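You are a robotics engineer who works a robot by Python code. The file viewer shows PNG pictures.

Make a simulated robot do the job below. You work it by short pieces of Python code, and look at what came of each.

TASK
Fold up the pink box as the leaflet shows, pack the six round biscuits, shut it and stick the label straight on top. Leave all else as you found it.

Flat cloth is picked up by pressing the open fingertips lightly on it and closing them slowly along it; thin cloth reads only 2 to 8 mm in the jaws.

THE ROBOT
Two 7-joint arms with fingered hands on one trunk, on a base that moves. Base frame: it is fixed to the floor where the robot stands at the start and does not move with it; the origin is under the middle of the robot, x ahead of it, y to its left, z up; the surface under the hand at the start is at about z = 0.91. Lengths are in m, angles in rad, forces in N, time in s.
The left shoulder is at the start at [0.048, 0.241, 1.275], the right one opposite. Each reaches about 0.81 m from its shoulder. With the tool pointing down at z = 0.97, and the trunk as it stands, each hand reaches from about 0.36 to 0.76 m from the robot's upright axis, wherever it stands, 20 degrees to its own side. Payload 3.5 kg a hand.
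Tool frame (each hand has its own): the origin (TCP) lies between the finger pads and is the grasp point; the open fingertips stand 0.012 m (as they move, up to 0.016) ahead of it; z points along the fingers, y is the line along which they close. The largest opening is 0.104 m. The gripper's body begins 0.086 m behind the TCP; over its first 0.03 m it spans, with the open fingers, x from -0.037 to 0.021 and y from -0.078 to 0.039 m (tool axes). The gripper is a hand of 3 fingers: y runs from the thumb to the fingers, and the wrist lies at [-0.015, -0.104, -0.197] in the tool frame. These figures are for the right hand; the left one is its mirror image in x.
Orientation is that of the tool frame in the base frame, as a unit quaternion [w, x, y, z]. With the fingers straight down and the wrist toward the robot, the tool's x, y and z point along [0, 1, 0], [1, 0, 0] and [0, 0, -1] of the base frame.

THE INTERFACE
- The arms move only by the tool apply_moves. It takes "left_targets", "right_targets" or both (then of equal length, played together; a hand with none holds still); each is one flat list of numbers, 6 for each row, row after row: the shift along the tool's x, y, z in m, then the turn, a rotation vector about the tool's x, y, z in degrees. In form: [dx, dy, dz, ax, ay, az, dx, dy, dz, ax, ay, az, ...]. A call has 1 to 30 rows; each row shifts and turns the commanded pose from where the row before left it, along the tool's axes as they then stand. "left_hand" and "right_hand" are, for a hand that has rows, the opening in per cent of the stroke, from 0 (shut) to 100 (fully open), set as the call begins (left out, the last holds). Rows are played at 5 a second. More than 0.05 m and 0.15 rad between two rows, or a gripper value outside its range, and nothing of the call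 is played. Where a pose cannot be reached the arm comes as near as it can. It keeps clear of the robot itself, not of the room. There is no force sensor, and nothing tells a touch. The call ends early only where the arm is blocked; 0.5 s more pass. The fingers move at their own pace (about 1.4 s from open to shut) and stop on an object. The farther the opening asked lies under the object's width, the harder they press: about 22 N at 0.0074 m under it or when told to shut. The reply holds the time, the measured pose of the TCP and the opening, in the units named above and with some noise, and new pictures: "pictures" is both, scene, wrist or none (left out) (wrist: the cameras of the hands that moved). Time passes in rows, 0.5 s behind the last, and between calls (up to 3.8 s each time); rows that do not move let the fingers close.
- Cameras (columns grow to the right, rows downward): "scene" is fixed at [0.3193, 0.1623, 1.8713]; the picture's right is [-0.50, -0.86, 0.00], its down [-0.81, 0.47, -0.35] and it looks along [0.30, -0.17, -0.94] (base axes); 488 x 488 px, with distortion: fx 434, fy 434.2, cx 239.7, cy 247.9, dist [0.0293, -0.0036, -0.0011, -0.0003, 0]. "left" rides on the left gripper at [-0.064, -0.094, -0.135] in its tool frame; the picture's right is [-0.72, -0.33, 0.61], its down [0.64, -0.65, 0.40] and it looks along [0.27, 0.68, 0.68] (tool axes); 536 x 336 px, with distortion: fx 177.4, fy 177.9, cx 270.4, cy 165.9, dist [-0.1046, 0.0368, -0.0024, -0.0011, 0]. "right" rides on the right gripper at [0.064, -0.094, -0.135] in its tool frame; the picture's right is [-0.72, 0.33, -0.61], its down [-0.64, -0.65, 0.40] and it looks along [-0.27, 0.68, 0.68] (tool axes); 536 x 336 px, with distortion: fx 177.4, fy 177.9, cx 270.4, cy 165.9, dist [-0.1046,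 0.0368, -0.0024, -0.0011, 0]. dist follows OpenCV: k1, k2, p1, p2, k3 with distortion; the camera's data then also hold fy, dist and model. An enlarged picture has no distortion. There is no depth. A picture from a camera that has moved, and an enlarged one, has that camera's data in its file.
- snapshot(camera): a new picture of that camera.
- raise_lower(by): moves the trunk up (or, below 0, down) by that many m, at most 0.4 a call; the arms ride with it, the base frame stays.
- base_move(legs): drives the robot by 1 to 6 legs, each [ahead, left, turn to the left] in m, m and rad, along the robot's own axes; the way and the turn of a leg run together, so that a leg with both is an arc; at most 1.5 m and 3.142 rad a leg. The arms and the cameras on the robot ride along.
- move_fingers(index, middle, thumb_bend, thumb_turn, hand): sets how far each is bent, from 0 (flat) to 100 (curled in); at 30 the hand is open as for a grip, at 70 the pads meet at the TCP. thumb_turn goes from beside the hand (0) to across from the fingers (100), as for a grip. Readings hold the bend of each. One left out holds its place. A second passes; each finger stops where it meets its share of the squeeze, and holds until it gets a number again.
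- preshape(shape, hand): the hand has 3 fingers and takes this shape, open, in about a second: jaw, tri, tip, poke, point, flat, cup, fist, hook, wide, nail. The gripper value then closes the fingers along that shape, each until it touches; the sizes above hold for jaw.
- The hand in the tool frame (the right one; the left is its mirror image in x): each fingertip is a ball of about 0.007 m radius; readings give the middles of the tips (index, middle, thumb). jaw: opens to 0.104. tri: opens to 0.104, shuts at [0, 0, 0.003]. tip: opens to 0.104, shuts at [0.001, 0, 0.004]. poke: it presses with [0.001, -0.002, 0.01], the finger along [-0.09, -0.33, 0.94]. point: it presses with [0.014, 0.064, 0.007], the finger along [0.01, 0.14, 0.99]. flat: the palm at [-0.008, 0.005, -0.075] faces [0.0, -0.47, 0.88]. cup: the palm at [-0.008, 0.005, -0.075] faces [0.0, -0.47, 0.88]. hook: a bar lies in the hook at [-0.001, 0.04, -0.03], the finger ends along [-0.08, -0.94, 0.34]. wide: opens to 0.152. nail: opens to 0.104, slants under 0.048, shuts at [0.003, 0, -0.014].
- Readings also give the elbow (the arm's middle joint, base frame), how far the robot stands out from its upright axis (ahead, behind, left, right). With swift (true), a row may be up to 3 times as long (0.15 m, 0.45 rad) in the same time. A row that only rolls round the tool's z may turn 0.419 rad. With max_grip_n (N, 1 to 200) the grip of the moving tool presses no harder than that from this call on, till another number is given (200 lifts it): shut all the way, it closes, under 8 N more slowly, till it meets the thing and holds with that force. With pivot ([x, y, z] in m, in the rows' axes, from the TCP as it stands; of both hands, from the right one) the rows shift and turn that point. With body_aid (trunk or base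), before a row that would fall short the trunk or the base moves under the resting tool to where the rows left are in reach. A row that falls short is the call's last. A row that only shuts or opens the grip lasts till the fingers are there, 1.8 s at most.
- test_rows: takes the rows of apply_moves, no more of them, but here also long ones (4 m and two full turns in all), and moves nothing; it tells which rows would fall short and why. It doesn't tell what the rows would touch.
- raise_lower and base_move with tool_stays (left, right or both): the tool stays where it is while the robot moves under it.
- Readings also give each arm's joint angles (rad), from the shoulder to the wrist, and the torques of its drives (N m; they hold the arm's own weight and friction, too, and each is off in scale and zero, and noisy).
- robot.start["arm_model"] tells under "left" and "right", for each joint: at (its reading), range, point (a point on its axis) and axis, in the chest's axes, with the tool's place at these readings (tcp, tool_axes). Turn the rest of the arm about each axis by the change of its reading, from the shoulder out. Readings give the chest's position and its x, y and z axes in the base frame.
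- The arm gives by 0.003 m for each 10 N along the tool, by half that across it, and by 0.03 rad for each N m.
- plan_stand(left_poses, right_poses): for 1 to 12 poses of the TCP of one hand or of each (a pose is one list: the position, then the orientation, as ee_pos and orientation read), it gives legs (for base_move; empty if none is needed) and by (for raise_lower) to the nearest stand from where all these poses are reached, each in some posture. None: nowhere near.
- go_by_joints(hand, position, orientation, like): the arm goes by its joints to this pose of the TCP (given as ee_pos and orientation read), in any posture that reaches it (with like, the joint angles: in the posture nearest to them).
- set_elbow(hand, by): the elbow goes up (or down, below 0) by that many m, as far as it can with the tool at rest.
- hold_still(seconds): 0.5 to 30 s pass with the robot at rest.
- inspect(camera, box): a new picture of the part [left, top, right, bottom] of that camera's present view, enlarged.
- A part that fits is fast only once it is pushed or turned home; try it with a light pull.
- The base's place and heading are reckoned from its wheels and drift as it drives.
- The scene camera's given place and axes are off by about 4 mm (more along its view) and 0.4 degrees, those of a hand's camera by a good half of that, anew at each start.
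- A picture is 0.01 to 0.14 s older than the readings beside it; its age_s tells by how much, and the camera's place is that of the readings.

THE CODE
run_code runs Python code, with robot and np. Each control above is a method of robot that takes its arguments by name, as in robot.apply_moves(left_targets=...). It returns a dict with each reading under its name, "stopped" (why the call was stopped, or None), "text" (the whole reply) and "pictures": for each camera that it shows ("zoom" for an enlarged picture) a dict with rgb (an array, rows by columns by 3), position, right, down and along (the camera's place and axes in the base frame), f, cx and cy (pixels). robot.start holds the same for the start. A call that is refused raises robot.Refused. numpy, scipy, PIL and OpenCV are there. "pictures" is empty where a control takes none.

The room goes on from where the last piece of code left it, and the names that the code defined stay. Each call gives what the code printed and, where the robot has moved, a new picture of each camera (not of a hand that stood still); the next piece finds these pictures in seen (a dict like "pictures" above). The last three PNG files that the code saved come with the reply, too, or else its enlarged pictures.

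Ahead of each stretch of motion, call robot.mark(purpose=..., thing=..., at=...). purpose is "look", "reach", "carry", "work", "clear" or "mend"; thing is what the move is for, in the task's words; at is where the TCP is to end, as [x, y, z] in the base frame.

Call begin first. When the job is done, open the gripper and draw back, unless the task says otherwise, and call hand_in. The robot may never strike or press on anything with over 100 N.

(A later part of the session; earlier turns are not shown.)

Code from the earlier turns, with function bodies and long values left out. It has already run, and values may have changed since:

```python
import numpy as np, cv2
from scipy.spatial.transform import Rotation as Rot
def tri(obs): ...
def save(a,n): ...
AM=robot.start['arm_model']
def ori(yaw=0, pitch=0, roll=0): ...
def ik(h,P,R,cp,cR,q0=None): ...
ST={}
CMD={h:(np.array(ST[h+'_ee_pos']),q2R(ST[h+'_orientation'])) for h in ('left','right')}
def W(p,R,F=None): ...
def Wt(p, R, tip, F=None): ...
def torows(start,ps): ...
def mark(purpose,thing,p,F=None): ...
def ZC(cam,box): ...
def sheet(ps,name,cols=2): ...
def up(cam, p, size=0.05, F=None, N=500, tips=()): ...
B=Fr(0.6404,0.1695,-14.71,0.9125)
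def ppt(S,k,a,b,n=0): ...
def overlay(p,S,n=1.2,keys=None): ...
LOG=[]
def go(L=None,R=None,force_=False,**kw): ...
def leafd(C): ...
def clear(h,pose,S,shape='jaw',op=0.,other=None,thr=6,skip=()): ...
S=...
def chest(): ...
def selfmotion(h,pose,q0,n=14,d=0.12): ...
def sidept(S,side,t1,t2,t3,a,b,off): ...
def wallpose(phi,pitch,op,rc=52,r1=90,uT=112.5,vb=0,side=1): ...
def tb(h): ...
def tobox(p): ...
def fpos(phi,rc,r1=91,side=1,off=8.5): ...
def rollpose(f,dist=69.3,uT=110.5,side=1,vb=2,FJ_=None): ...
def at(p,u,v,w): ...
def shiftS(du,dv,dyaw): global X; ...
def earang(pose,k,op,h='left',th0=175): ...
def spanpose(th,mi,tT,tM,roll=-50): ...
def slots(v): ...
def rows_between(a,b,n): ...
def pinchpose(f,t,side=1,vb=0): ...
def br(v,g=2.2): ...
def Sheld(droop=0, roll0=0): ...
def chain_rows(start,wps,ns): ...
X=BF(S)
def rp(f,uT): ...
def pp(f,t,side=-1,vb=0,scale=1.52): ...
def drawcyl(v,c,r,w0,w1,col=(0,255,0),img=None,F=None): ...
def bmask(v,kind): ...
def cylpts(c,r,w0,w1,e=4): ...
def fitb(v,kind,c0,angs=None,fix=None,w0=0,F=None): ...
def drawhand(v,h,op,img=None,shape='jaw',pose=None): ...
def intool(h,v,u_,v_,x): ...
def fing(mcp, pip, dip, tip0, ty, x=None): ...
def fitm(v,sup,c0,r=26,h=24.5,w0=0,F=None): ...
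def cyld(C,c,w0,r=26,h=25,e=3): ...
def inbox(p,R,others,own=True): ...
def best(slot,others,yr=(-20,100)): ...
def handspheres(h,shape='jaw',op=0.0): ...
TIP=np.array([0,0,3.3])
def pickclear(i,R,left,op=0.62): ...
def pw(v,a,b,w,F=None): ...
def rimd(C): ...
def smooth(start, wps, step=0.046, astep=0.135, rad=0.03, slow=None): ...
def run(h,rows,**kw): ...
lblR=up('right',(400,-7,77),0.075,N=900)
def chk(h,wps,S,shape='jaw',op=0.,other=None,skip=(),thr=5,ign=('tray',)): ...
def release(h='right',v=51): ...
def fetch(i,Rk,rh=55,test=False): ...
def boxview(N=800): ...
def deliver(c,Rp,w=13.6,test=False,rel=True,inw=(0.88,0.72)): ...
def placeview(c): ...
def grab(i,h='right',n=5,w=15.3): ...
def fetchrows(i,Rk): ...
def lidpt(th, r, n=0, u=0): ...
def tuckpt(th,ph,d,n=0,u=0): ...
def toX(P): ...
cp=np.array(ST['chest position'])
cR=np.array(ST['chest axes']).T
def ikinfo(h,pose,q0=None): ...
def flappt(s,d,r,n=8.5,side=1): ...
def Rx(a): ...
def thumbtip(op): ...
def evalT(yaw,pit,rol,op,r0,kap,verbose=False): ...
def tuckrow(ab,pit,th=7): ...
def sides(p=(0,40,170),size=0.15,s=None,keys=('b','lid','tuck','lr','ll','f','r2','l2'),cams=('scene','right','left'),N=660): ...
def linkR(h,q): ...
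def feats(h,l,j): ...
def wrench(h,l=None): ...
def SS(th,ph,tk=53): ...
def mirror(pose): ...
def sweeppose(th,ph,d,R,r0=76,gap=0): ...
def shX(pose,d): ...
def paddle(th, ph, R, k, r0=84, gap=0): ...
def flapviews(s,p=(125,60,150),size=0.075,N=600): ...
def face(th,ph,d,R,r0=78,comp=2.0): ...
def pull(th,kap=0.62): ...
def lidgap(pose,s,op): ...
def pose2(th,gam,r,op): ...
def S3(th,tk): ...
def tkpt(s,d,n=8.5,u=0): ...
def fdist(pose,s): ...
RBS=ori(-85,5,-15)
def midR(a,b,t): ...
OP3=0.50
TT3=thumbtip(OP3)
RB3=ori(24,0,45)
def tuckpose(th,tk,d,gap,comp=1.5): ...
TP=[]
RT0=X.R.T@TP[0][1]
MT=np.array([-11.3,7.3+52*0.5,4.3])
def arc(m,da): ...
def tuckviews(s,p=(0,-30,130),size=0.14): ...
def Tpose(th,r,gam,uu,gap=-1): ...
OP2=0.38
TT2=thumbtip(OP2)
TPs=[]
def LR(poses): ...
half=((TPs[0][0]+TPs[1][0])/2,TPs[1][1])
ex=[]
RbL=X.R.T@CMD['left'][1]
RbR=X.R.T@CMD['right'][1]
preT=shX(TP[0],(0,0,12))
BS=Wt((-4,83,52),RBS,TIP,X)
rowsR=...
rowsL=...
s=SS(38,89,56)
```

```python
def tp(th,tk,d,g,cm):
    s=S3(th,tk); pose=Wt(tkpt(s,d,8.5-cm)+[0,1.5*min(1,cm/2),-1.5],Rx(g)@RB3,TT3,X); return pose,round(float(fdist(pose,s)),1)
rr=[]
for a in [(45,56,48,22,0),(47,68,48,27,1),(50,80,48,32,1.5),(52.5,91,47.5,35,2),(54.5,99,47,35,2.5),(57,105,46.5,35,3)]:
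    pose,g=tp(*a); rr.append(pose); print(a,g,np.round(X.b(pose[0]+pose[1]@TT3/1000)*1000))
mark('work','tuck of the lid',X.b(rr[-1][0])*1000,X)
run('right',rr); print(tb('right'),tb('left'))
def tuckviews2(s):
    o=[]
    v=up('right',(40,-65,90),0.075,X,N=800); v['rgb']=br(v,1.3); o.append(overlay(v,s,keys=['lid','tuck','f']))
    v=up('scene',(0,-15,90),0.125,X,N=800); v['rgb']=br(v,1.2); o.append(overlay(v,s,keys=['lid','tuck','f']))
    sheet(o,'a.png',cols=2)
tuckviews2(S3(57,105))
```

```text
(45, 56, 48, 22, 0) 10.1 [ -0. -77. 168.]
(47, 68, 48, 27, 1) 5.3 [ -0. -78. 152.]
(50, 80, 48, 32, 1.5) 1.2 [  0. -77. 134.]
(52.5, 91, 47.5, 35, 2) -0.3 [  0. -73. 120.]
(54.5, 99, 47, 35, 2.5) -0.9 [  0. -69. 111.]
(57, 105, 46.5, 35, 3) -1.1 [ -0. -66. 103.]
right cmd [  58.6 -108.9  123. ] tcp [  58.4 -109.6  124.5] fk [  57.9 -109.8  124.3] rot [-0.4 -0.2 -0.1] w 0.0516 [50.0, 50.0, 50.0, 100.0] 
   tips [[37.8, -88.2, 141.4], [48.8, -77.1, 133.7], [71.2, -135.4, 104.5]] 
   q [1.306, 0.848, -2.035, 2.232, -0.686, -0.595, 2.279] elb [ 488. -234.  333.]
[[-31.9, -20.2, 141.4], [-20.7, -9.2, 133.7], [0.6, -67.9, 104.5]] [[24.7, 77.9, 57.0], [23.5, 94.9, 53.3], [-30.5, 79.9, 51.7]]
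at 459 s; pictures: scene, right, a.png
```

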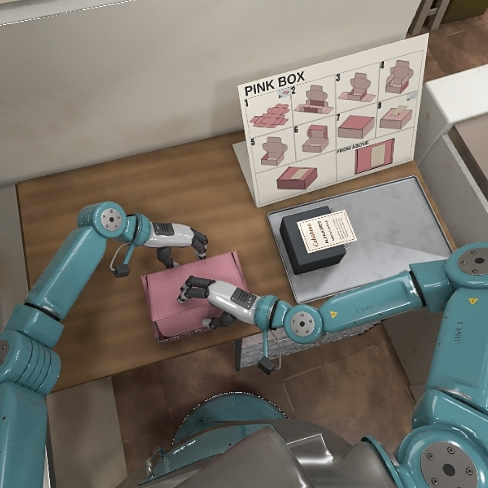

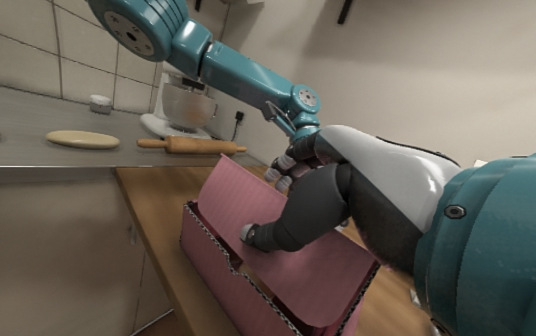

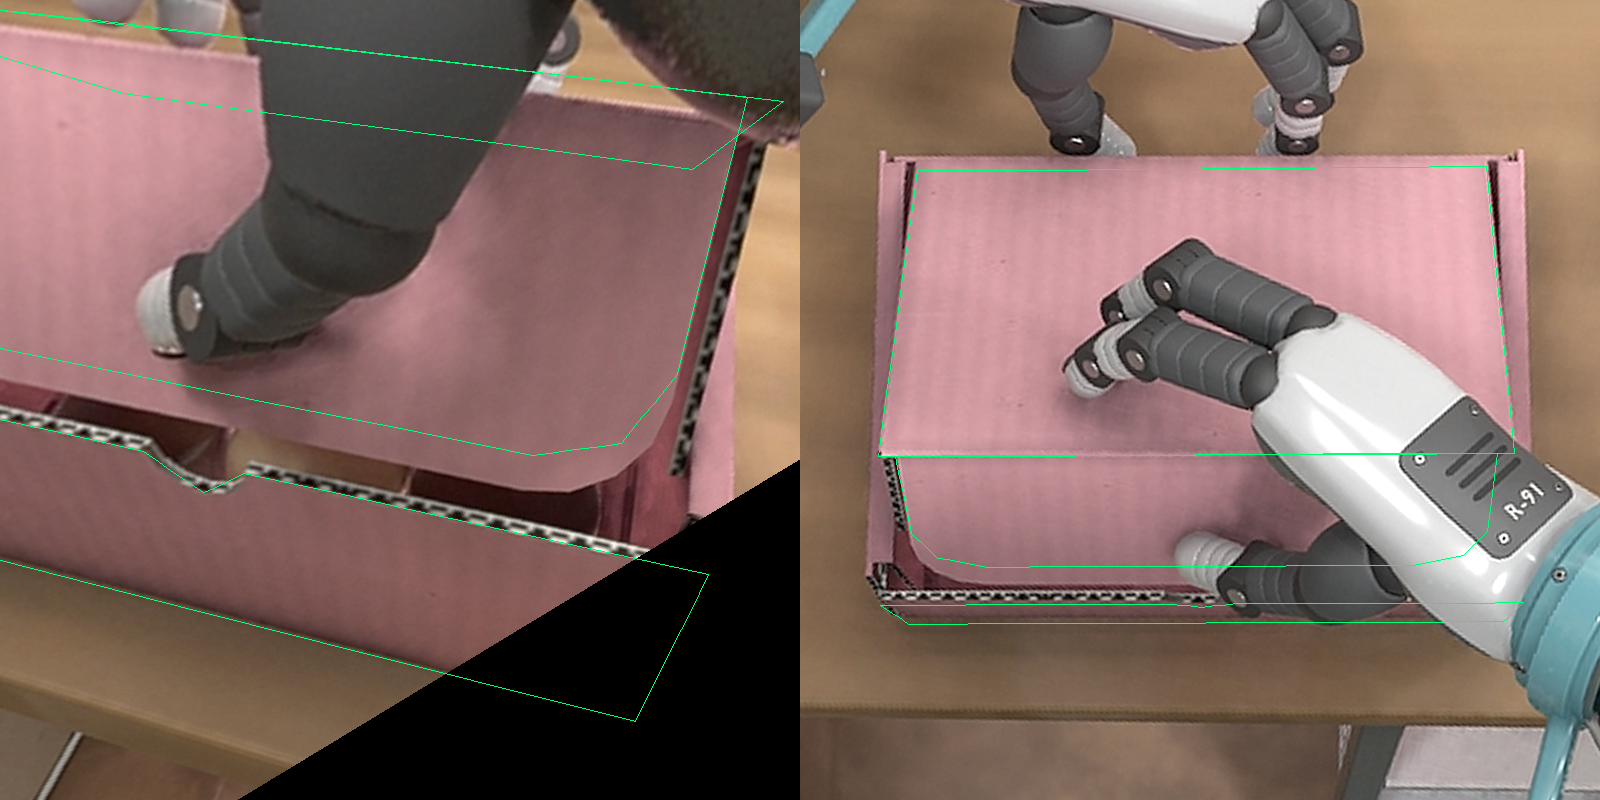

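```python
shiftS(0,2.5,0)
vr=up('right',(40,-68,85),0.06,X,N=900); vs=up('scene',(-45,-55,95),0.06,X,N=900)
s=S3(59.5,101)
def ov2(v,s):
    v2={**v,'rgb':br(v,1.3)}; v2['rgb']=overlay(v2,s,n=-1.3,keys=['tuck']); return overlay(v2,s,n=1.3,keys=['f'])
sheet([ov2(vr,s),ov2(vs,s)],'a.png'); print(tkpt(s,66,1.3),toX(ppt(S,'f',50,-142,1.3)),tb('right'))
```

```text
{'u': np.float64(69.4), 'v': np.float64(-65.0), 'b': 92, 'yaw': 1.0, 'f': 84.5, 'lid': 39, 'tuck': 53, 'lr': 90, 'w': 0.5, 'br': 90, 'fr': 90, 'r1': 90, 'r2': 90, 'r3': 90, 'fl': 90, 'bl': 90, 'l1': 90, 'l2': 90, 'l3': 90, 'll': 90}
[  0.     -73.8323  80.4271] [ 50.     -76.4488  72.9662] [[-32.0, -22.7, 141.4], [-20.8, -11.7, 133.7], [0.6, -70.4, 104.5]]
at 459 s; pictures: a.png
```

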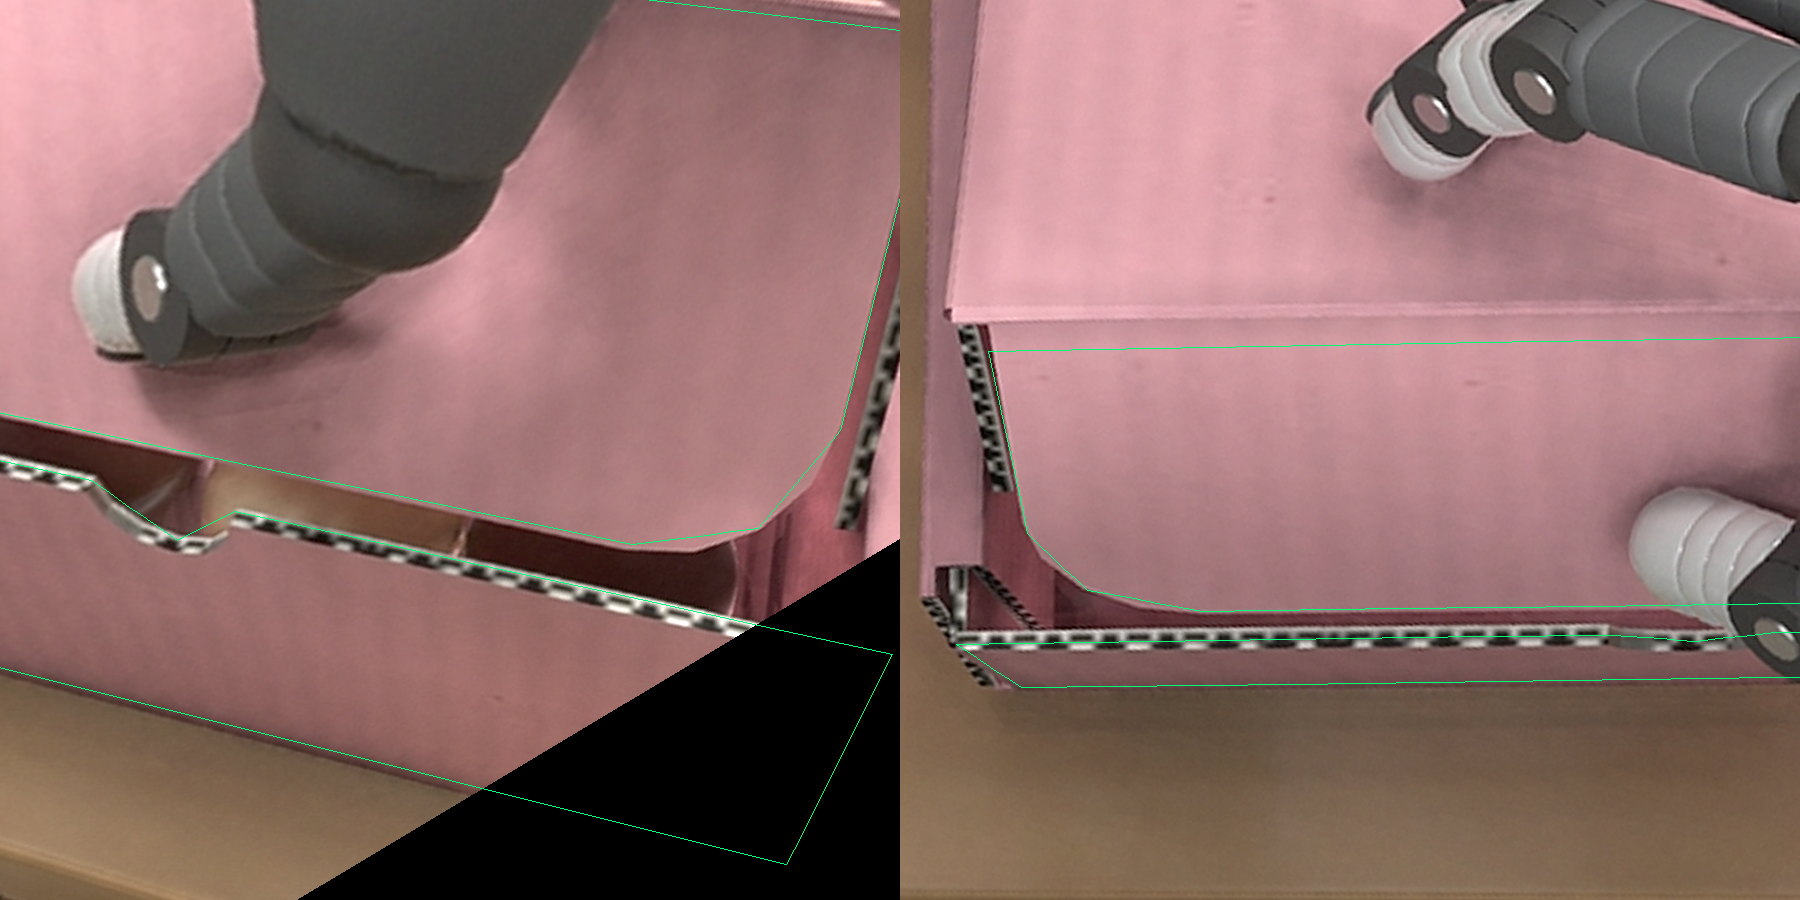

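```python
rr=[Wt(p,Rx(g)@RB3,TT3,X) for p,g in [((0,-64.5,102),35),((0,-64,97),35.5),((0,-64.5,91),37),((0,-66,85),39)]]
print(clear('right',rr[-1],S3(66,106),'jaw',OP3,thr=8))
run('right',rr); print(tb('right'))
vr=up('right',(40,-68,80),0.06,X,N=900); vs=up('scene',(-45,-55,85),0.06,X,N=900); s=S3(65.5,104)
sheet([ov2(vr,s),ov2(vs,s)],'a.png')
```

```text
['index-lid 1', 'middle-lid -0', 'thumb-tuck -6']
right cmd [  58.7 -108.3  106.5] tcp [  57.5 -110.4  109.3] fk [  57.8 -108.7  108.7] rot [-0.5 -0.1  0. ] w 0.0511 [50.0, 50.0, 51.0, 100.0] 
   tips [[36.9, -90.3, 127.6], [47.9, -78.7, 120.7], [70.2, -133.4, 86.9]] 
   q [1.206, 0.841, -2.0, 2.183, -0.833, -0.611, 2.297] elb [ 488. -241.  313.]
[[-32.9, -24.7, 127.6], [-21.7, -13.3, 120.7], [-0.3, -68.4, 86.9]]
at 460 s; pictures: scene, right, a.png
```

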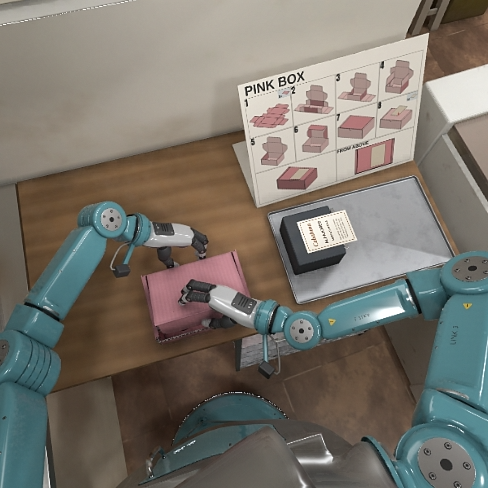

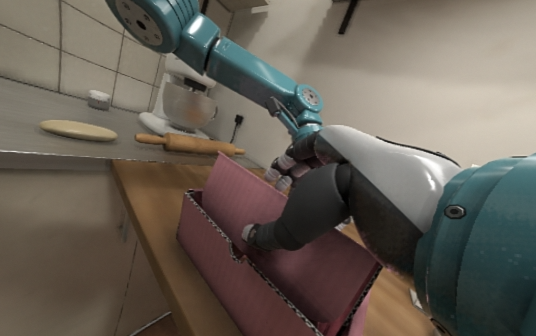

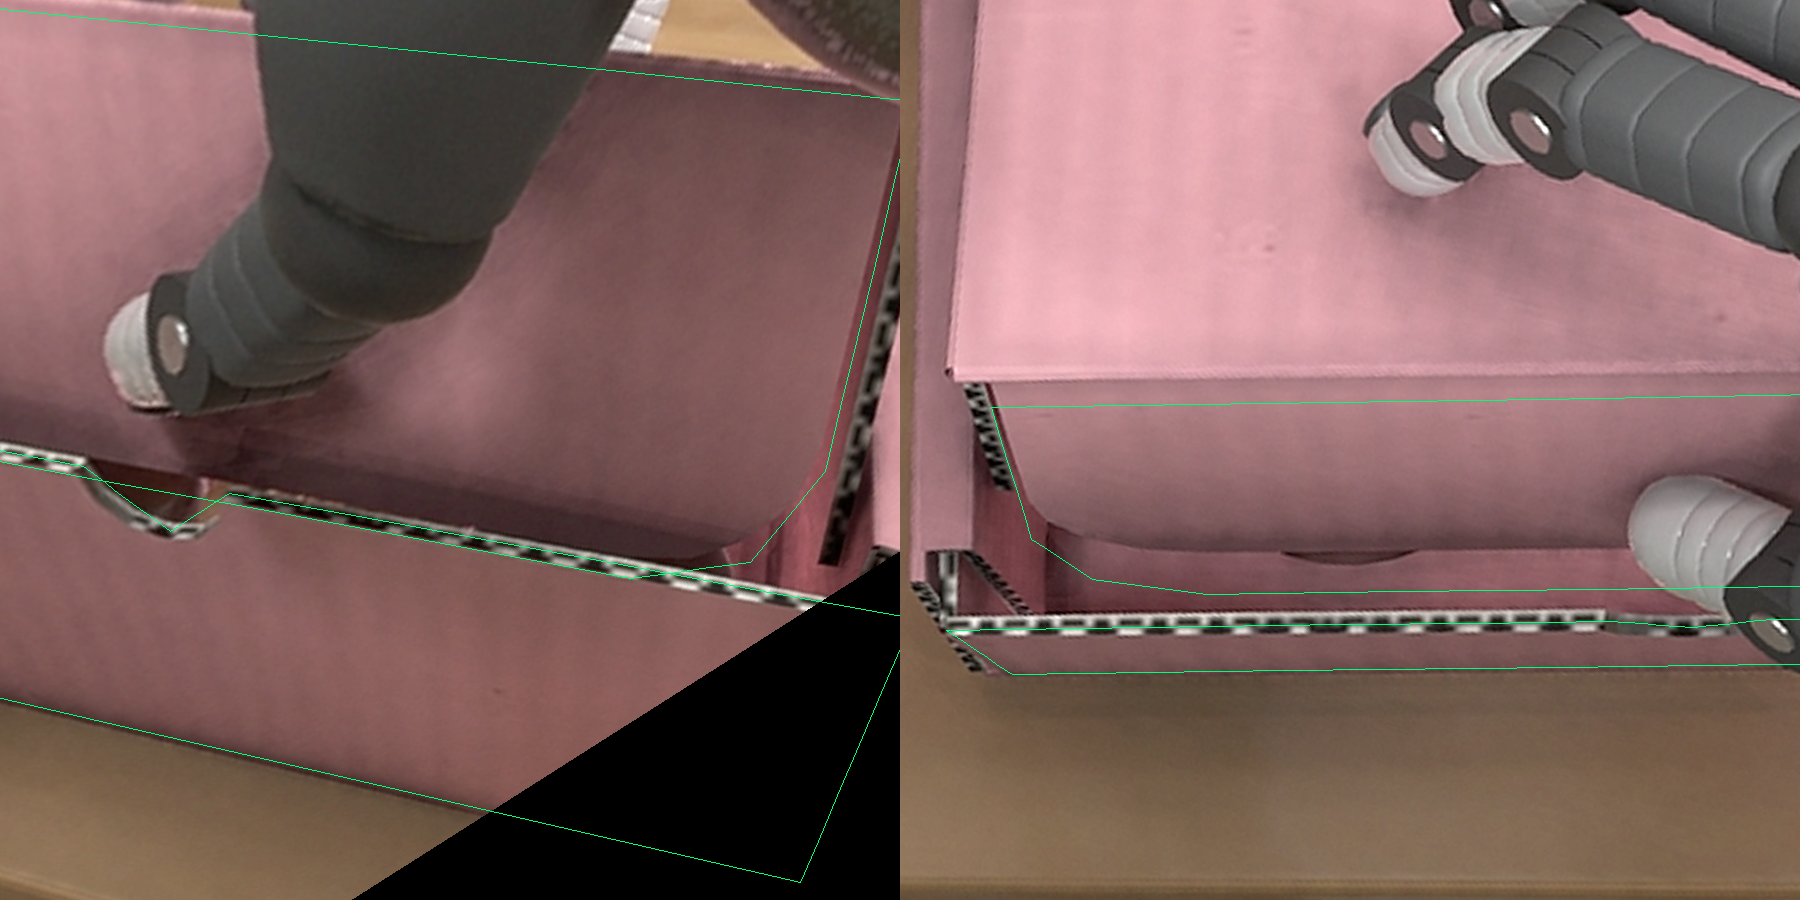

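```python
rr=[]
for v_,w_,g in [(-10,111,31),(-14,104,24),(-22,97,16),(-30,90,9),(-36,84.5,5),(-38,81,4)]:
    pose=Wt((-20.6,v_,w_),Rx(g)@RB3,MT,X); rr.append(pose); act=shX(pose,(0,-1,2.5))
    ths=[t for t in np.arange(60,96,0.5) if lidgap(act,S3(t,95),OP3)[0]>=0]
    print(v_,w_,g,'theta',ths[0],'thumb',np.round(X.b(pose[0]+pose[1]@TT3/1000)*1000),[c for c in clear('right',pose,S3(ths[0],92),'jaw',OP3,thr=6) if 'lid' not in c])
mark('work','lid',X.b(rr[-1][0])*1000,X); REF=dict(LOG[-1])
run('right',rr); print(tb('right'),wrench('right'))
o=[]
for cam,p,sz in (('right',(40,-40,70),0.09),('scene',(0,0,75),0.125)):
    v=up(cam,p,sz,X,N=900); o.append(br(v,1.2))
sheet(o,'a.png'); save(br(up('left',(-70,0,75),0.07,X,N=700),1.4),'b.png')
```

```text
-10 111 31 theta 69.5 thumb [ -0. -69.  86.] ['thumb-tuck -7']
-14 104 24 theta 74.5 thumb [ -0. -76.  86.] ['thumb-tuck -3']
-22 97 16 theta 80.0 thumb [ -0. -86.  88.] []
-30 90 9 theta 85.0 thumb [ -0. -94.  89.] []
-36 84.5 5 theta 88.0 thumb [  -0. -100.   88.] []
-38 81 4 theta 90.0 thumb [  -0. -102.   85.] []
right cmd [  59.1 -136.3   89.7] tcp [  59.2 -136.8   93.3] fk [  58.5 -137.1   92.4] rot [-0.2  0.3  0. ] w 0.0511 [50.0, 51.0, 50.0, 100.0] 
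   tips [[38.5, -109.8, 96.9], [50.2, -105.0, 85.0], [72.0, -168.3, 88.0]] 
   q [1.491, 0.773, -2.178, 2.15, -0.236, -0.335, 2.449] elb [ 477. -208.  366.]
[[-31.7, -44.3, 96.9], [-19.9, -39.6, 85.0], [0.8, -103.4, 88.0]] (array([ 0.3, -0.1,  1.8]), array([-0.91,  0.42, -0.35, -0.78, -0.25,  0.07, -0.13]))
at 462 s; pictures: scene, right, a.png, b.png
```

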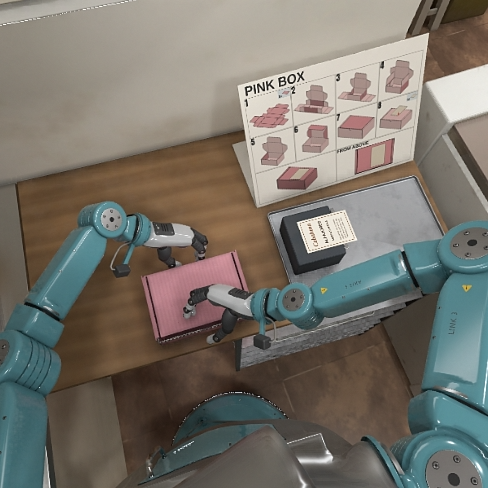

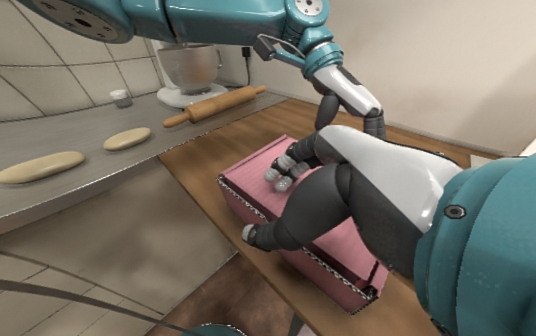

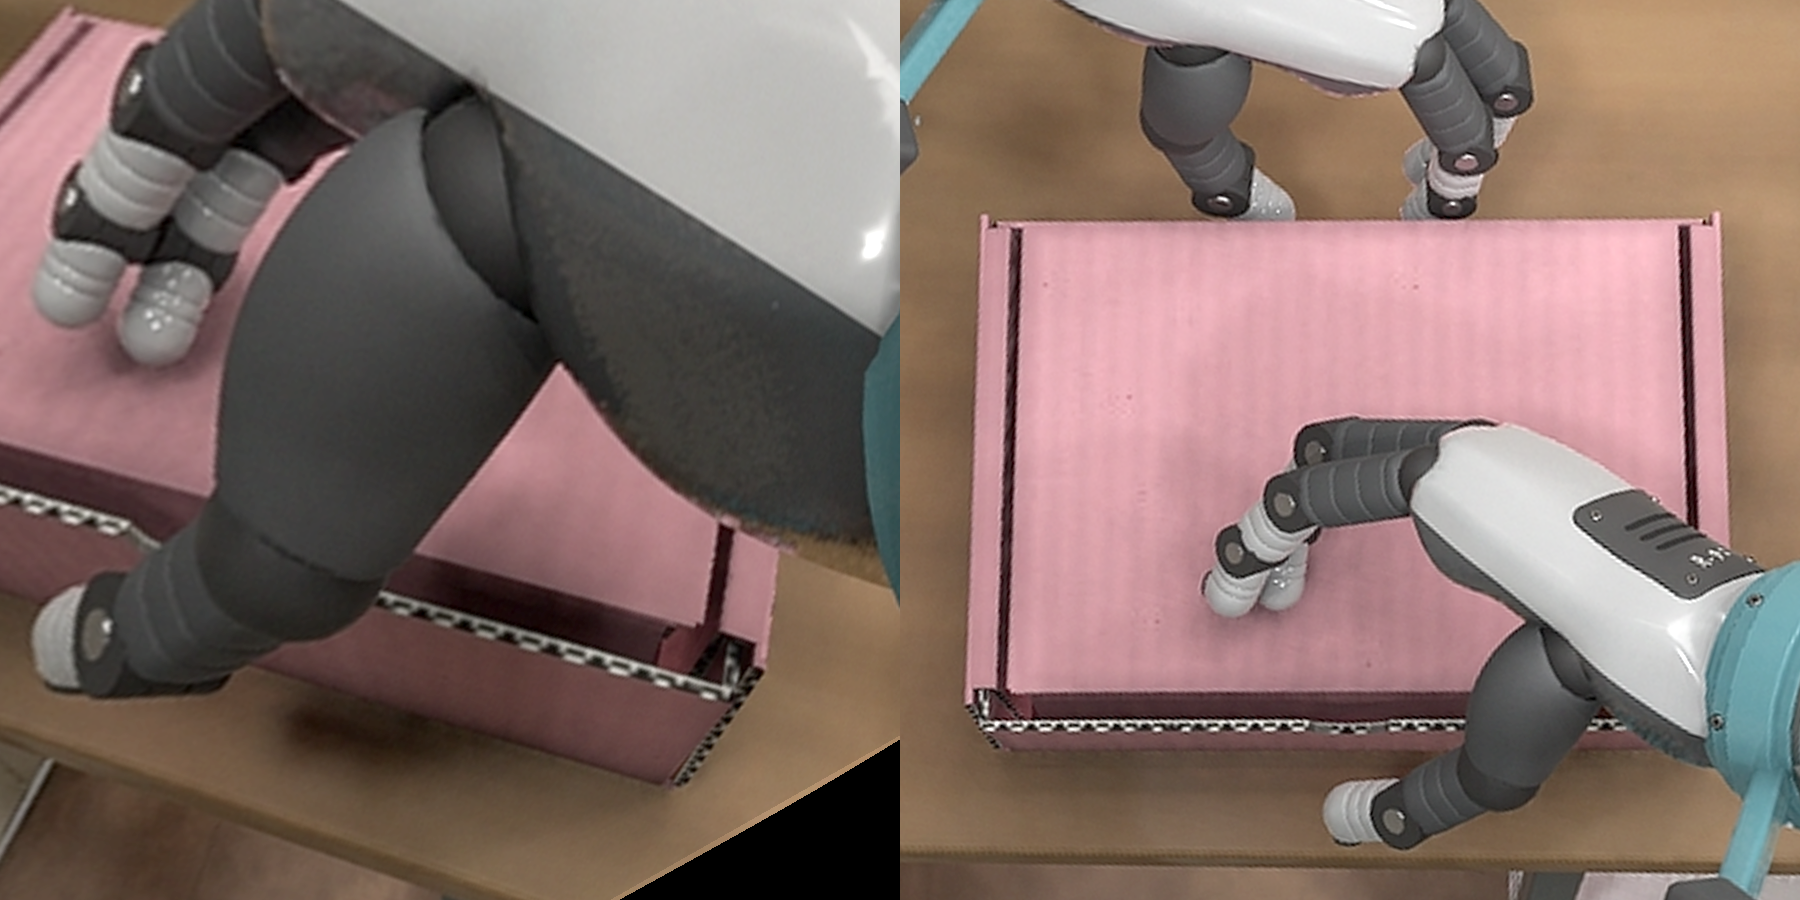

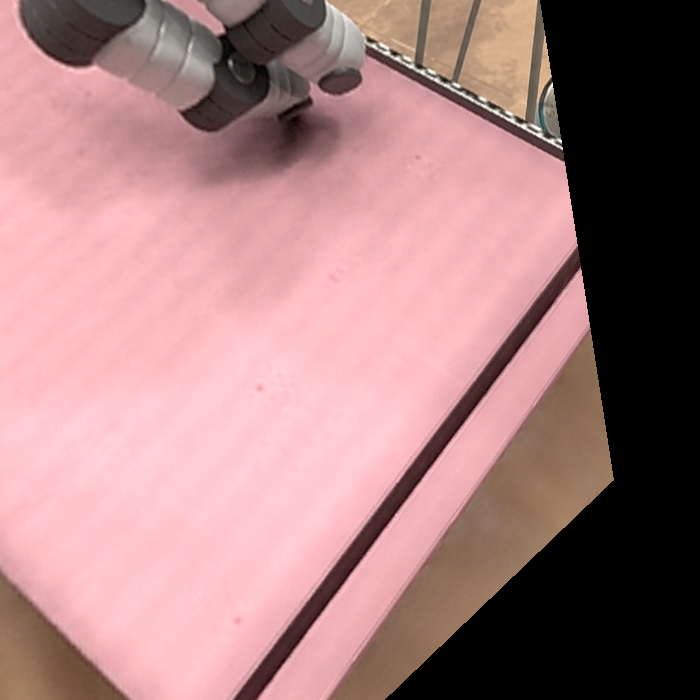

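```python
lblS2=up('scene',(380,-7,77),0.085,N=900)
sheet([br(lblR,1.0),lblS2['rgb']],'a.png')
zlf=ZC('scene',[348,136,400,182]); save(zlf['rgb'],'b.png'); print(zlf['rgb'].shape)
```

```text
(488, 488, 3)
at 462 s; pictures: a.png, b.png
```

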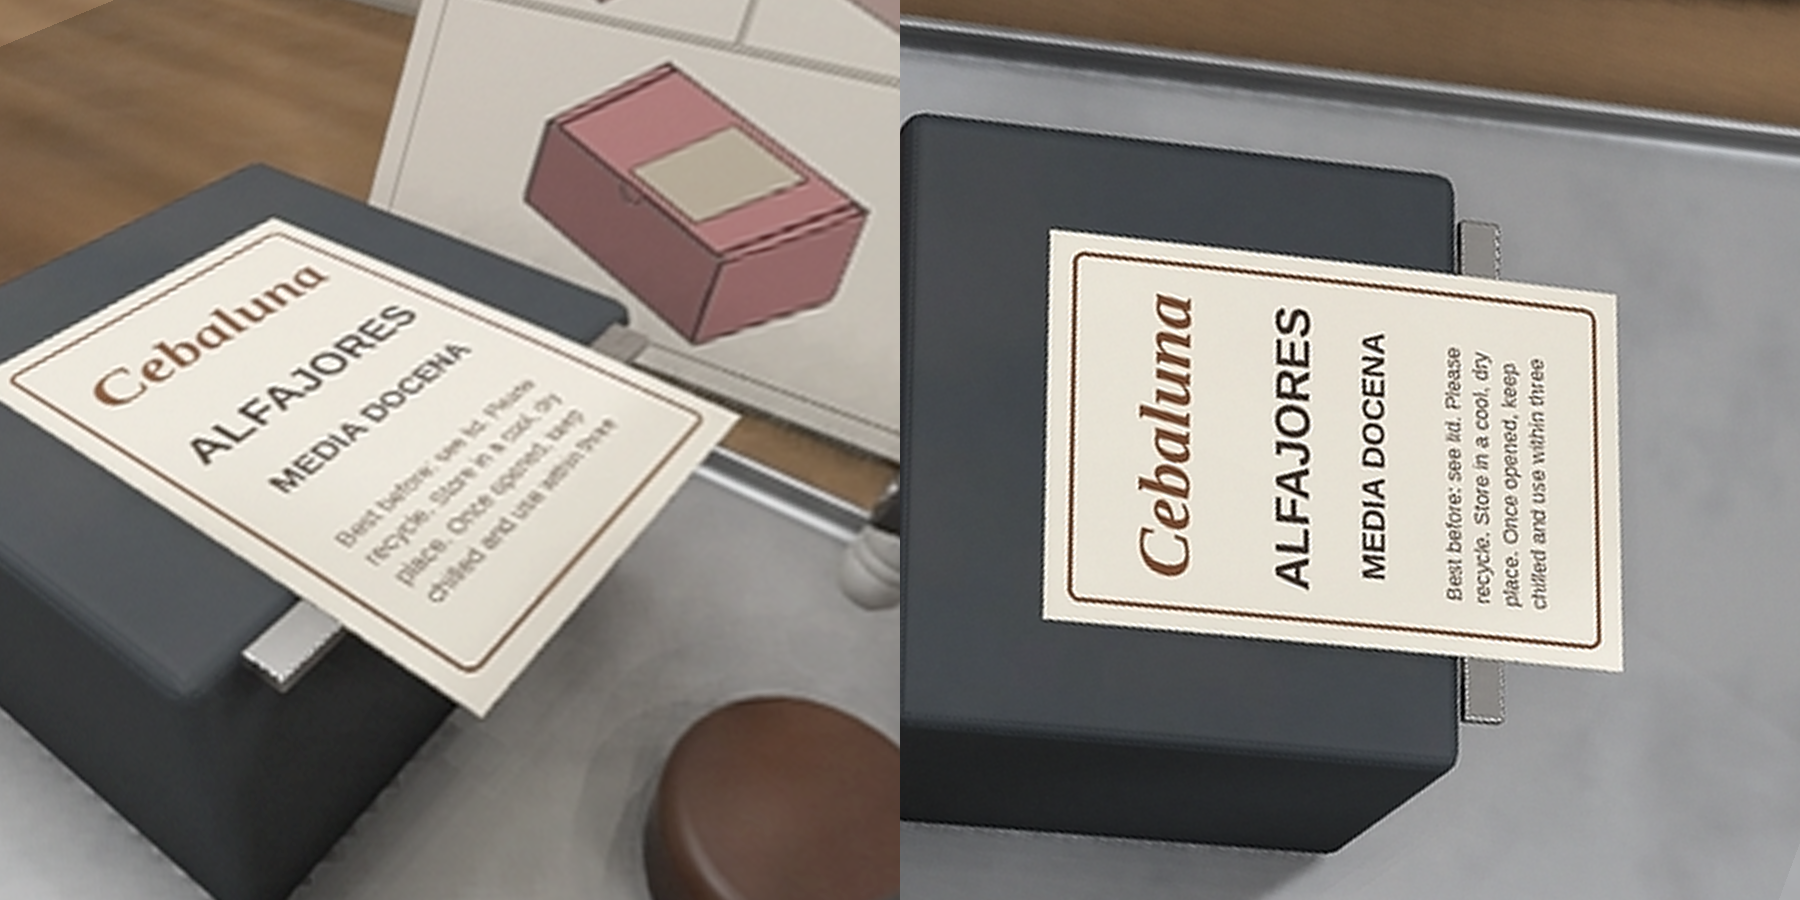

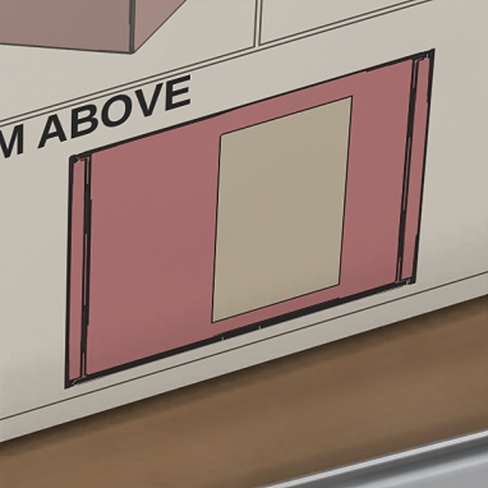

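```python
Hm=cv2.getPerspectiveTransform(np.float32([(70,156),(435,49),(414,282),(65,388)]),np.float32([(-104.3,71),(104.3,71),(104.3,-71),(-104.3,-71)]))
c=cv2.perspectiveTransform(np.float32([[(221,136),(353,96),(339,284),(212,323),(91,154),(413,60),(222,338),(260,327)]]),Hm)[0]; print(np.round(c,1),c[:4].mean(0))
for n,a,b in (('far-back',(272,217),(150,229)),('free-back',(741,415),(716,295)),('free-front',(484,718),(723,671)),('bar front in',(241,655),(564,724)),('bar front out',(279,683),(603,723))):
    P,e=tri([(lblR,*a),(lblS2,*b)]); print(n,np.round(B.b(P)*1000,1),e)
print(pw(lblS2,143,619,77),pw(lblS2,150,229,77),pw(lblS2,716,295,77),pw(lblS2,723,671,77))
```

```text
[[-18.1  56.6]
 [ 57.8  57.2]
 [ 57.9 -57.5]
 [-17.9 -57.8]
 [-92.4  68.6]
 [ 91.8  68.3]
 [-11.4 -69.5]
 [ 11.4 -69.8]] [19.937  -0.3802]
far-back [320.6  30.4  78. ] [0.0001, 0.0001]
free-back [434.5  30.2  77.4] [0.0003, 0.0003]
free-front [434.7 -45.3  76.6] [0.0002, 0.0002]
bar front in [402.8 -57.8  76.5] [0.0007, 0.0007]
bar front out [410.3 -57.6  76.8] [0.0002, 0.0002]
[320.9 -45.5  77. ] [320.8  30.7  77. ] [434.3  30.1  77. ] [434.4 -45.6  77. ]
at 462 s; pictures: none, as the robot has not moved
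```

```python
def lab(yaw,delta,tilt=0,extra=0):
    # label's far end points along yaw (0 = away from the robot, 90 = left); hand turned by delta in the label's plane; tilt: far end down; extra: hand pitched against the label
    return Rot.from_euler('z',yaw,degrees=True).as_matrix()@Rx(-tilt)@ori(180+delta,-90+extra,0)
for delta in (-25,-12,0,15):
    Rk=lab(90,delta); Rl=lab(0,delta,18)
    print('delta',delta,np.round(Rk[:,2],2),np.round(Rk[:,1],2),np.round(Rl[:,2],2))
    P1=Wt((422.5,-10,77),Rk,TIP); P2=Wt((20,-40,110),Rl,TIP,X)
    q=ST['right_joint angles']
    mid=W((330,-110,190),midR(B.R.T@CMD['right'][1],Rk,0.5))
    for nm,P in (('mid',mid),('pick',P1),('carry',W((270,-80,170),midR(Rk,Rl,0.5))),('place',P2)):
        q,s_=ikinfo('right',P,q); print('   ',nm,s_)
    t=robot.test_rows(right_targets=torows(CMD['right'],[shX(CMD['right'],(10,0,50)),mid,Wt((470,-20,130),Rk,TIP),Wt((455,-20,77),Rk,TIP),P1,Wt((440,-10,140),Rk,TIP),W((270,-80,170),midR(Rk,Rl,0.5)),P2])); print('   ',t['text'].split('\n')[0][:250])
```

```text
delta -25 [-0.91  0.42 -0.  ] [ 0. -0. -1.] [ 0.42  0.86 -0.28]
    mid e24 m0.00 q[2.0, 1.5, -2.6, 1.8, -0.0, 0.7, 3.0] elb[580.0, -386.0, 406.0]
    pick e35 m0.00 q[1.6, 1.3, -2.6, 1.7, 1.1, 0.4, 3.0] elb[564.0, -331.0, 390.0]
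    carry e41 m0.00 q[2.1, 1.7, -2.6, 2.3, 1.5, -0.4, 3.0] elb[582.0, -450.0, 379.0]
    place e0 m0.08 q[0.1, -0.3, -0.9, 1.9, 2.3, 1.9, 0.8] elb[175.0, -408.0, 131.0]
    right hand would fall short: row 7, 8 (row 7: joint 4 at its end (1 is at the shoulder); short by 0.019 m and 0.07 rad; another posture of the arm reaches the last pose; with body_aid the robot looks for a place from which the rows are in reach)
delta -12 [-0.98  0.21 -0.  ] [ 0. -0. -1.] [ 0.21  0.93 -0.3 ]
    mid e25 m0.00 q[2.0, 1.4, -2.6, 1.7, -0.0, 0.8, 3.0] elb[574.0, -360.0, 415.0]
    pick e45 m0.00 q[1.5, 1.2, -2.6, 1.5, 0.9, 0.6, 3.0] elb[555.0, -313.0, 379.0]
    carry e23 m0.00 q[2.1, 1.6, -2.6, 2.3, 1.5, -0.4, 3.0] elb[583.0, -418.0, 398.0]
    place e0 m0.14 q[0.1, -0.2, -0.9, 2.1, 2.4, 1.9, 0.7] elb[210.0, -417.0, 119.0]
    right hand would fall short: row 8 (row 8: joint 4, 7 at its end (1 is at the shoulder); short by 0.182 m and 0.733 rad; another posture of the arm reaches the last pose; with body_aid the robot looks for a place from which the rows are in reach)
delta 0 [-1.  0. -0.] [ 0. -0. -1.] [ 0.    0.95 -0.31]
    mid e25 m0.00 q[2.0, 1.3, -2.6, 1.6, -0.1, 0.9, 3.0] elb[567.0, -338.0, 423.0]
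    pick e50 m0.00 q[1.4, 1.1, -2.6, 1.3, 0.7, 0.9, 3.0] elb[541.0, -290.0, 362.0]
    carry e0 m0.00 q[-0.2, 1.0, 0.0, 2.4, 1.2, -1.1, 3.0] elb[535.0, -444.0, 248.0]
    place e17 m0.00 q[-0.4, -0.4, -0.5, 2.4, -0.5, -1.4, 3.0] elb[150.0, -526.0, 155.0]
    right hand would fall short: row 3, 4, 8 (row 3: the arm is stretched; short by 0.004 m and 0.017 rad; the last pose is in reach with the trunk moved by 0.05 m; with body_aid the robot looks for a place from which the rows are in reach)
delta 15 [-0.97 -0.26 -0.  ] [ 0.  0. -1.] [-0.26  0.92 -0.3 ]
    mid e25 m0.00 q[2.0, 1.2, -2.6, 1.5, -0.1, 1.0, 3.0] elb[557.0, -313.0, 433.0]
    pick e53 m0.00 q[1.4, 0.9, -2.6, 0.8, 0.4, 1.3, 3.0] elb[509.0, -253.0, 336.0]
    carry e0 m0.34 q[1.4, 1.5, -1.7, 2.2, 1.9, -0.6, 2.5] elb[579.0, -387.0, 394.0]
    place e28 m0.00 q[1.6, 0.4, -2.6, 2.4, 2.9, 1.2, 2.4] elb[390.0, -157.0, 382.0]
    right hand would fall short: row 3, 4, 5, 6, 8 (row 3: the arm is stretched; short by 0.034 m and 0.175 rad; another posture of the arm reaches the last pose; with body_aid the robot looks for a place from which the rows are in reach)
at 462 s; pictures: scene
```

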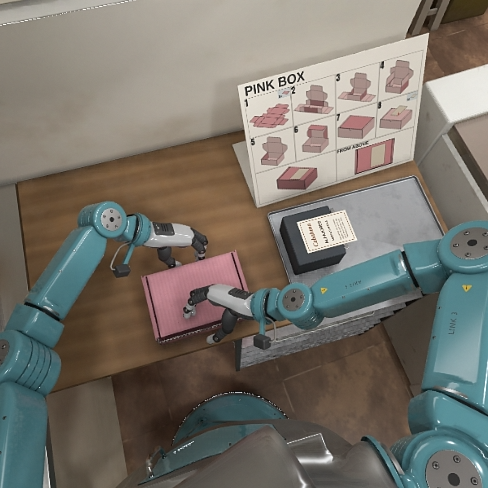

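```python
def lab2(yaw,delta,tilt=0,extra=0): return Rot.from_euler('z',yaw,degrees=True).as_matrix()@Rx(-tilt)@ori(delta,90-extra,0)
rng=np.random.default_rng(0); lo_,hi_=np.array(AM['right']['range']).T
def ikbest(P,n=8,h='right'):
    lo_,hi_=np.array(AM[h]['range']).T; out=[]
    for i in range(n):
        q0=lo_+(hi_-lo_)*rng.uniform(0.15,0.85,7) if i else np.array(AM[h]['at'])
        q,e,m,pts=ik(h,P[0],P[1],cp,cR,q0)
        if e<0.002: out.append((round(m,2),np.round(q,1).tolist(),np.round(B.b(pts[3])*1000).tolist()))
    out.sort(reverse=True); return out[:1]
for delta in (-30,-15):
    print('under, delta',delta,'pick',ikbest(Wt((421,-15,77),lab2(90,delta,0,38),TIP),4))
    print('    place 38',ikbest(Wt((20,-25,140),lab2(0,delta,38,0),TIP,X),4)); print('    place 9',ikbest(Wt((20,-45,93),lab2(0,delta,9,28),TIP,X),4))
    print('top, delta',delta,'pick',ikbest(Wt((422,-15,77),lab(90,delta),TIP),6))
    for dv in (0,90): print('    place',dv,ikbest(Wt((20,-40+dv,110),lab(0,delta,18),TIP,X),6),ikbest(Wt((20,-45+dv,93),lab(0,delta,9,30),TIP,X),6))
```

```text
under, delta -30 pick [(np.float64(0.63), [0.6, 1.0, -0.9, 0.8, -0.1, 1.4, 1.0], [522.0, -331.0, 264.0])]
    place 38 [(np.float64(0.41), [0.1, 0.0, -1.2, 1.9, -1.5, -1.6, 1.0], [259.0, -405.0, 113.0])]
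    place 9 [(np.float64(0.38), [0.0, -0.0, -1.1, 1.7, -1.6, -1.6, 1.3], [247.0, -429.0, 112.0])]
top, delta -30 pick [(np.float64(1.13), [0.5, 1.3, -1.0, 1.3, -0.6, 0.9, -1.7], [561.0, -371.0, 318.0])]
    place 0 [(np.float64(0.2), [1.7, -0.2, -2.1, 1.8, -1.9, 1.6, 2.6], [199.0, -146.0, 411.0])] [(np.float64(0.34), [1.4, 0.1, -1.8, 1.9, 1.2, -1.7, -0.9], [291.0, -143.0, 344.0])]
    place 90 [(np.float64(0.26), [1.4, -0.0, -1.9, 1.6, -2.2, 1.8, 2.1], [243.0, -144.0, 349.0])] [(np.float64(0.48), [1.5, 0.1, -1.9, 1.6, -1.9, 1.5, 2.0], [279.0, -137.0, 380.0])]
under, delta -15 pick []
    place 38 [(np.float64(0.45), [0.1, 0.2, -1.1, 2.1, -1.4, -1.3, 1.1], [302.0, -425.0, 111.0])]
    place 9 [(np.float64(0.55), [0.0, 0.2, -1.2, 1.9, -1.5, -1.5, 1.4], [311.0, -429.0, 112.0])]
top, delta -15 pick [(np.float64(0.83), [1.0, 1.1, -1.6, 1.0, -0.4, 1.2, -2.0], [542.0, -309.0, 328.0])]
    place 0 [(np.float64(0.35), [1.6, -0.0, -2.1, 2.1, 0.9, -1.7, -0.7], [249.0, -137.0, 392.0])] [(np.float64(0.5), [1.6, 0.2, -1.9, 2.0, -2.0, 1.5, 2.2], [307.0, -137.0, 384.0])]
    place 90 [(np.float64(0.41), [1.5, 0.1, -1.9, 1.8, -2.3, 1.6, 2.1], [286.0, -139.0, 364.0])] [(np.float64(0.51), [1.7, 0.1, -2.0, 1.7, -1.8, 1.2, 1.9], [292.0, -135.0, 425.0])]
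at 462 s; pictures: none, as the robot has not moved
```

```python
S.update(lid=88,tuck=89,lr=89,ll=89)
DEL,EXT=-32,27; RK=lab2(90,DEL,0,EXT); PK=np.array([420.5,-18,77.3]); zh=RK[:,2]*[1,1,0]; zh/=np.linalg.norm(zh); print(np.round(RK,2))
pick=Wt(PK,RK,TIP); prek=Wt(PK-zh*36+[0,0,-1],RK,TIP)
Rc=B.R.T@CMD['right'][1]
press=shX(CMD['right'],(0,0,-3.5))
c0=CMD['right']; CMD['right']=press
rows=smooth(press,[shX(press,(8,-4,42)),W((300,-140,150),midR(Rc,RK,0.45)),W((455,-95,112),midR(Rc,RK,0.92)),Wt(PK-zh*62+[0,0,3],RK,TIP),prek],rad=0.03,slow=(0.004,0.016))
print(len(rows)); chk('right',rows,S,'jaw',0.35,thr=6,ign=(),skip=('lid','tuck')); CMD['right']=c0
print(clear('right',pick,S,'jaw',0.22,thr=20))
go(R=[press]+rows+[pick],test=True,step=0.05,astep=0.15);
```

```text
[[-0.53 -0.39 -0.76]
 [-0.85  0.24  0.47]
 [ 0.    0.89 -0.45]]
13
['wrist-tray 10', 'index-disp 9', 'middle-disp 8', 'thumb-disp 6']
15 rows: every row is in reach
right fingertips at the last pose, as now bent (base frame): [[0.523, -0.217, 1.021], [0.535, -0.23, 1.02], [0.505, -0.244, 0.962]]
at 462 s; pictures: scene
```

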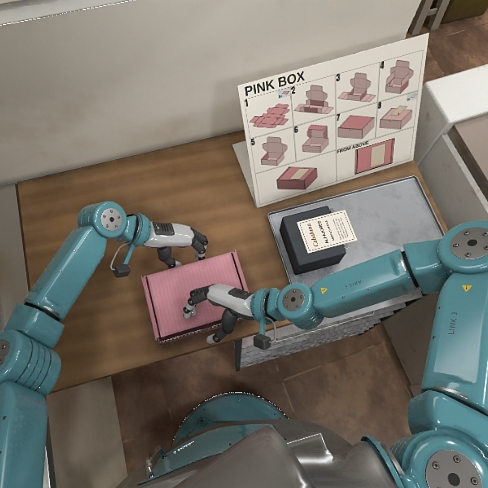

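```python
mark('work','lid',X.b(press[0])*1000,X)
run('right',[press,press]); print(tb('right'),wrench('right')[0])
vlp=up('left',(-70,-20,75),0.06,X,N=600)
mark('clear','lid',X.b(rows[0][0])*1000,X)
run('right',[shX(press,(1,0,10)),shX(press,(6,-3,34))]); print(tb('right'))
o=[br(vlp,1.3),br(up('left',(-70,-20,75),0.06,X,N=600),1.3),br(up('right',(70,-55,72),0.06,X,N=600),1.3)]
sheet(o,'a.png',cols=3)
v=up('scene',(0,0,75),0.125,X,N=900); v['rgb']=br(v,1.2); save(overlay(v,S3(90,89),n=-1.3,keys=['lid','l2','r2'])[120:780],'b.png')
```

```text
right cmd [  59.1 -136.3   86.2] tcp [  60.  -138.2   89.3] fk [  58.4 -137.4   89. ] rot [0.1 0.2 0. ] w 0.0507 [50.0, 51.0, 50.0, 100.0] 
   tips [[39.3, -111.3, 92.9], [51.4, -107.1, 81.0], [72.8, -169.8, 83.9]] 
   q [1.477, 0.771, -2.173, 2.142, -0.244, -0.335, 2.447] elb [ 474. -210.  364.]
[[-30.9, -45.8, 92.9], [-18.7, -41.8, 81.0], [1.6, -104.8, 83.9]] [ 0.8 -1.   1.8]
right cmd [  65.1 -139.2  120.2] tcp [  62.3 -141.9  122.2] fk [  62.9 -140.2  121.3] rot [-0.1  0.1 -0. ] w 0.0514 [50.0, 50.0, 50.0, 100.0] 
   tips [[41.6, -115.0, 125.7], [53.1, -108.8, 114.1], [75.1, -173.5, 116.9]] 
   q [1.606, 0.799, -2.218, 2.231, -0.145, -0.349, 2.423] elb [ 483. -212.  391.]
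[[-28.6, -49.5, 125.7], [-17.0, -43.5, 114.1], [3.8, -108.6, 116.9]]
at 463 s; pictures: scene, right, left, a.png, b.png
```

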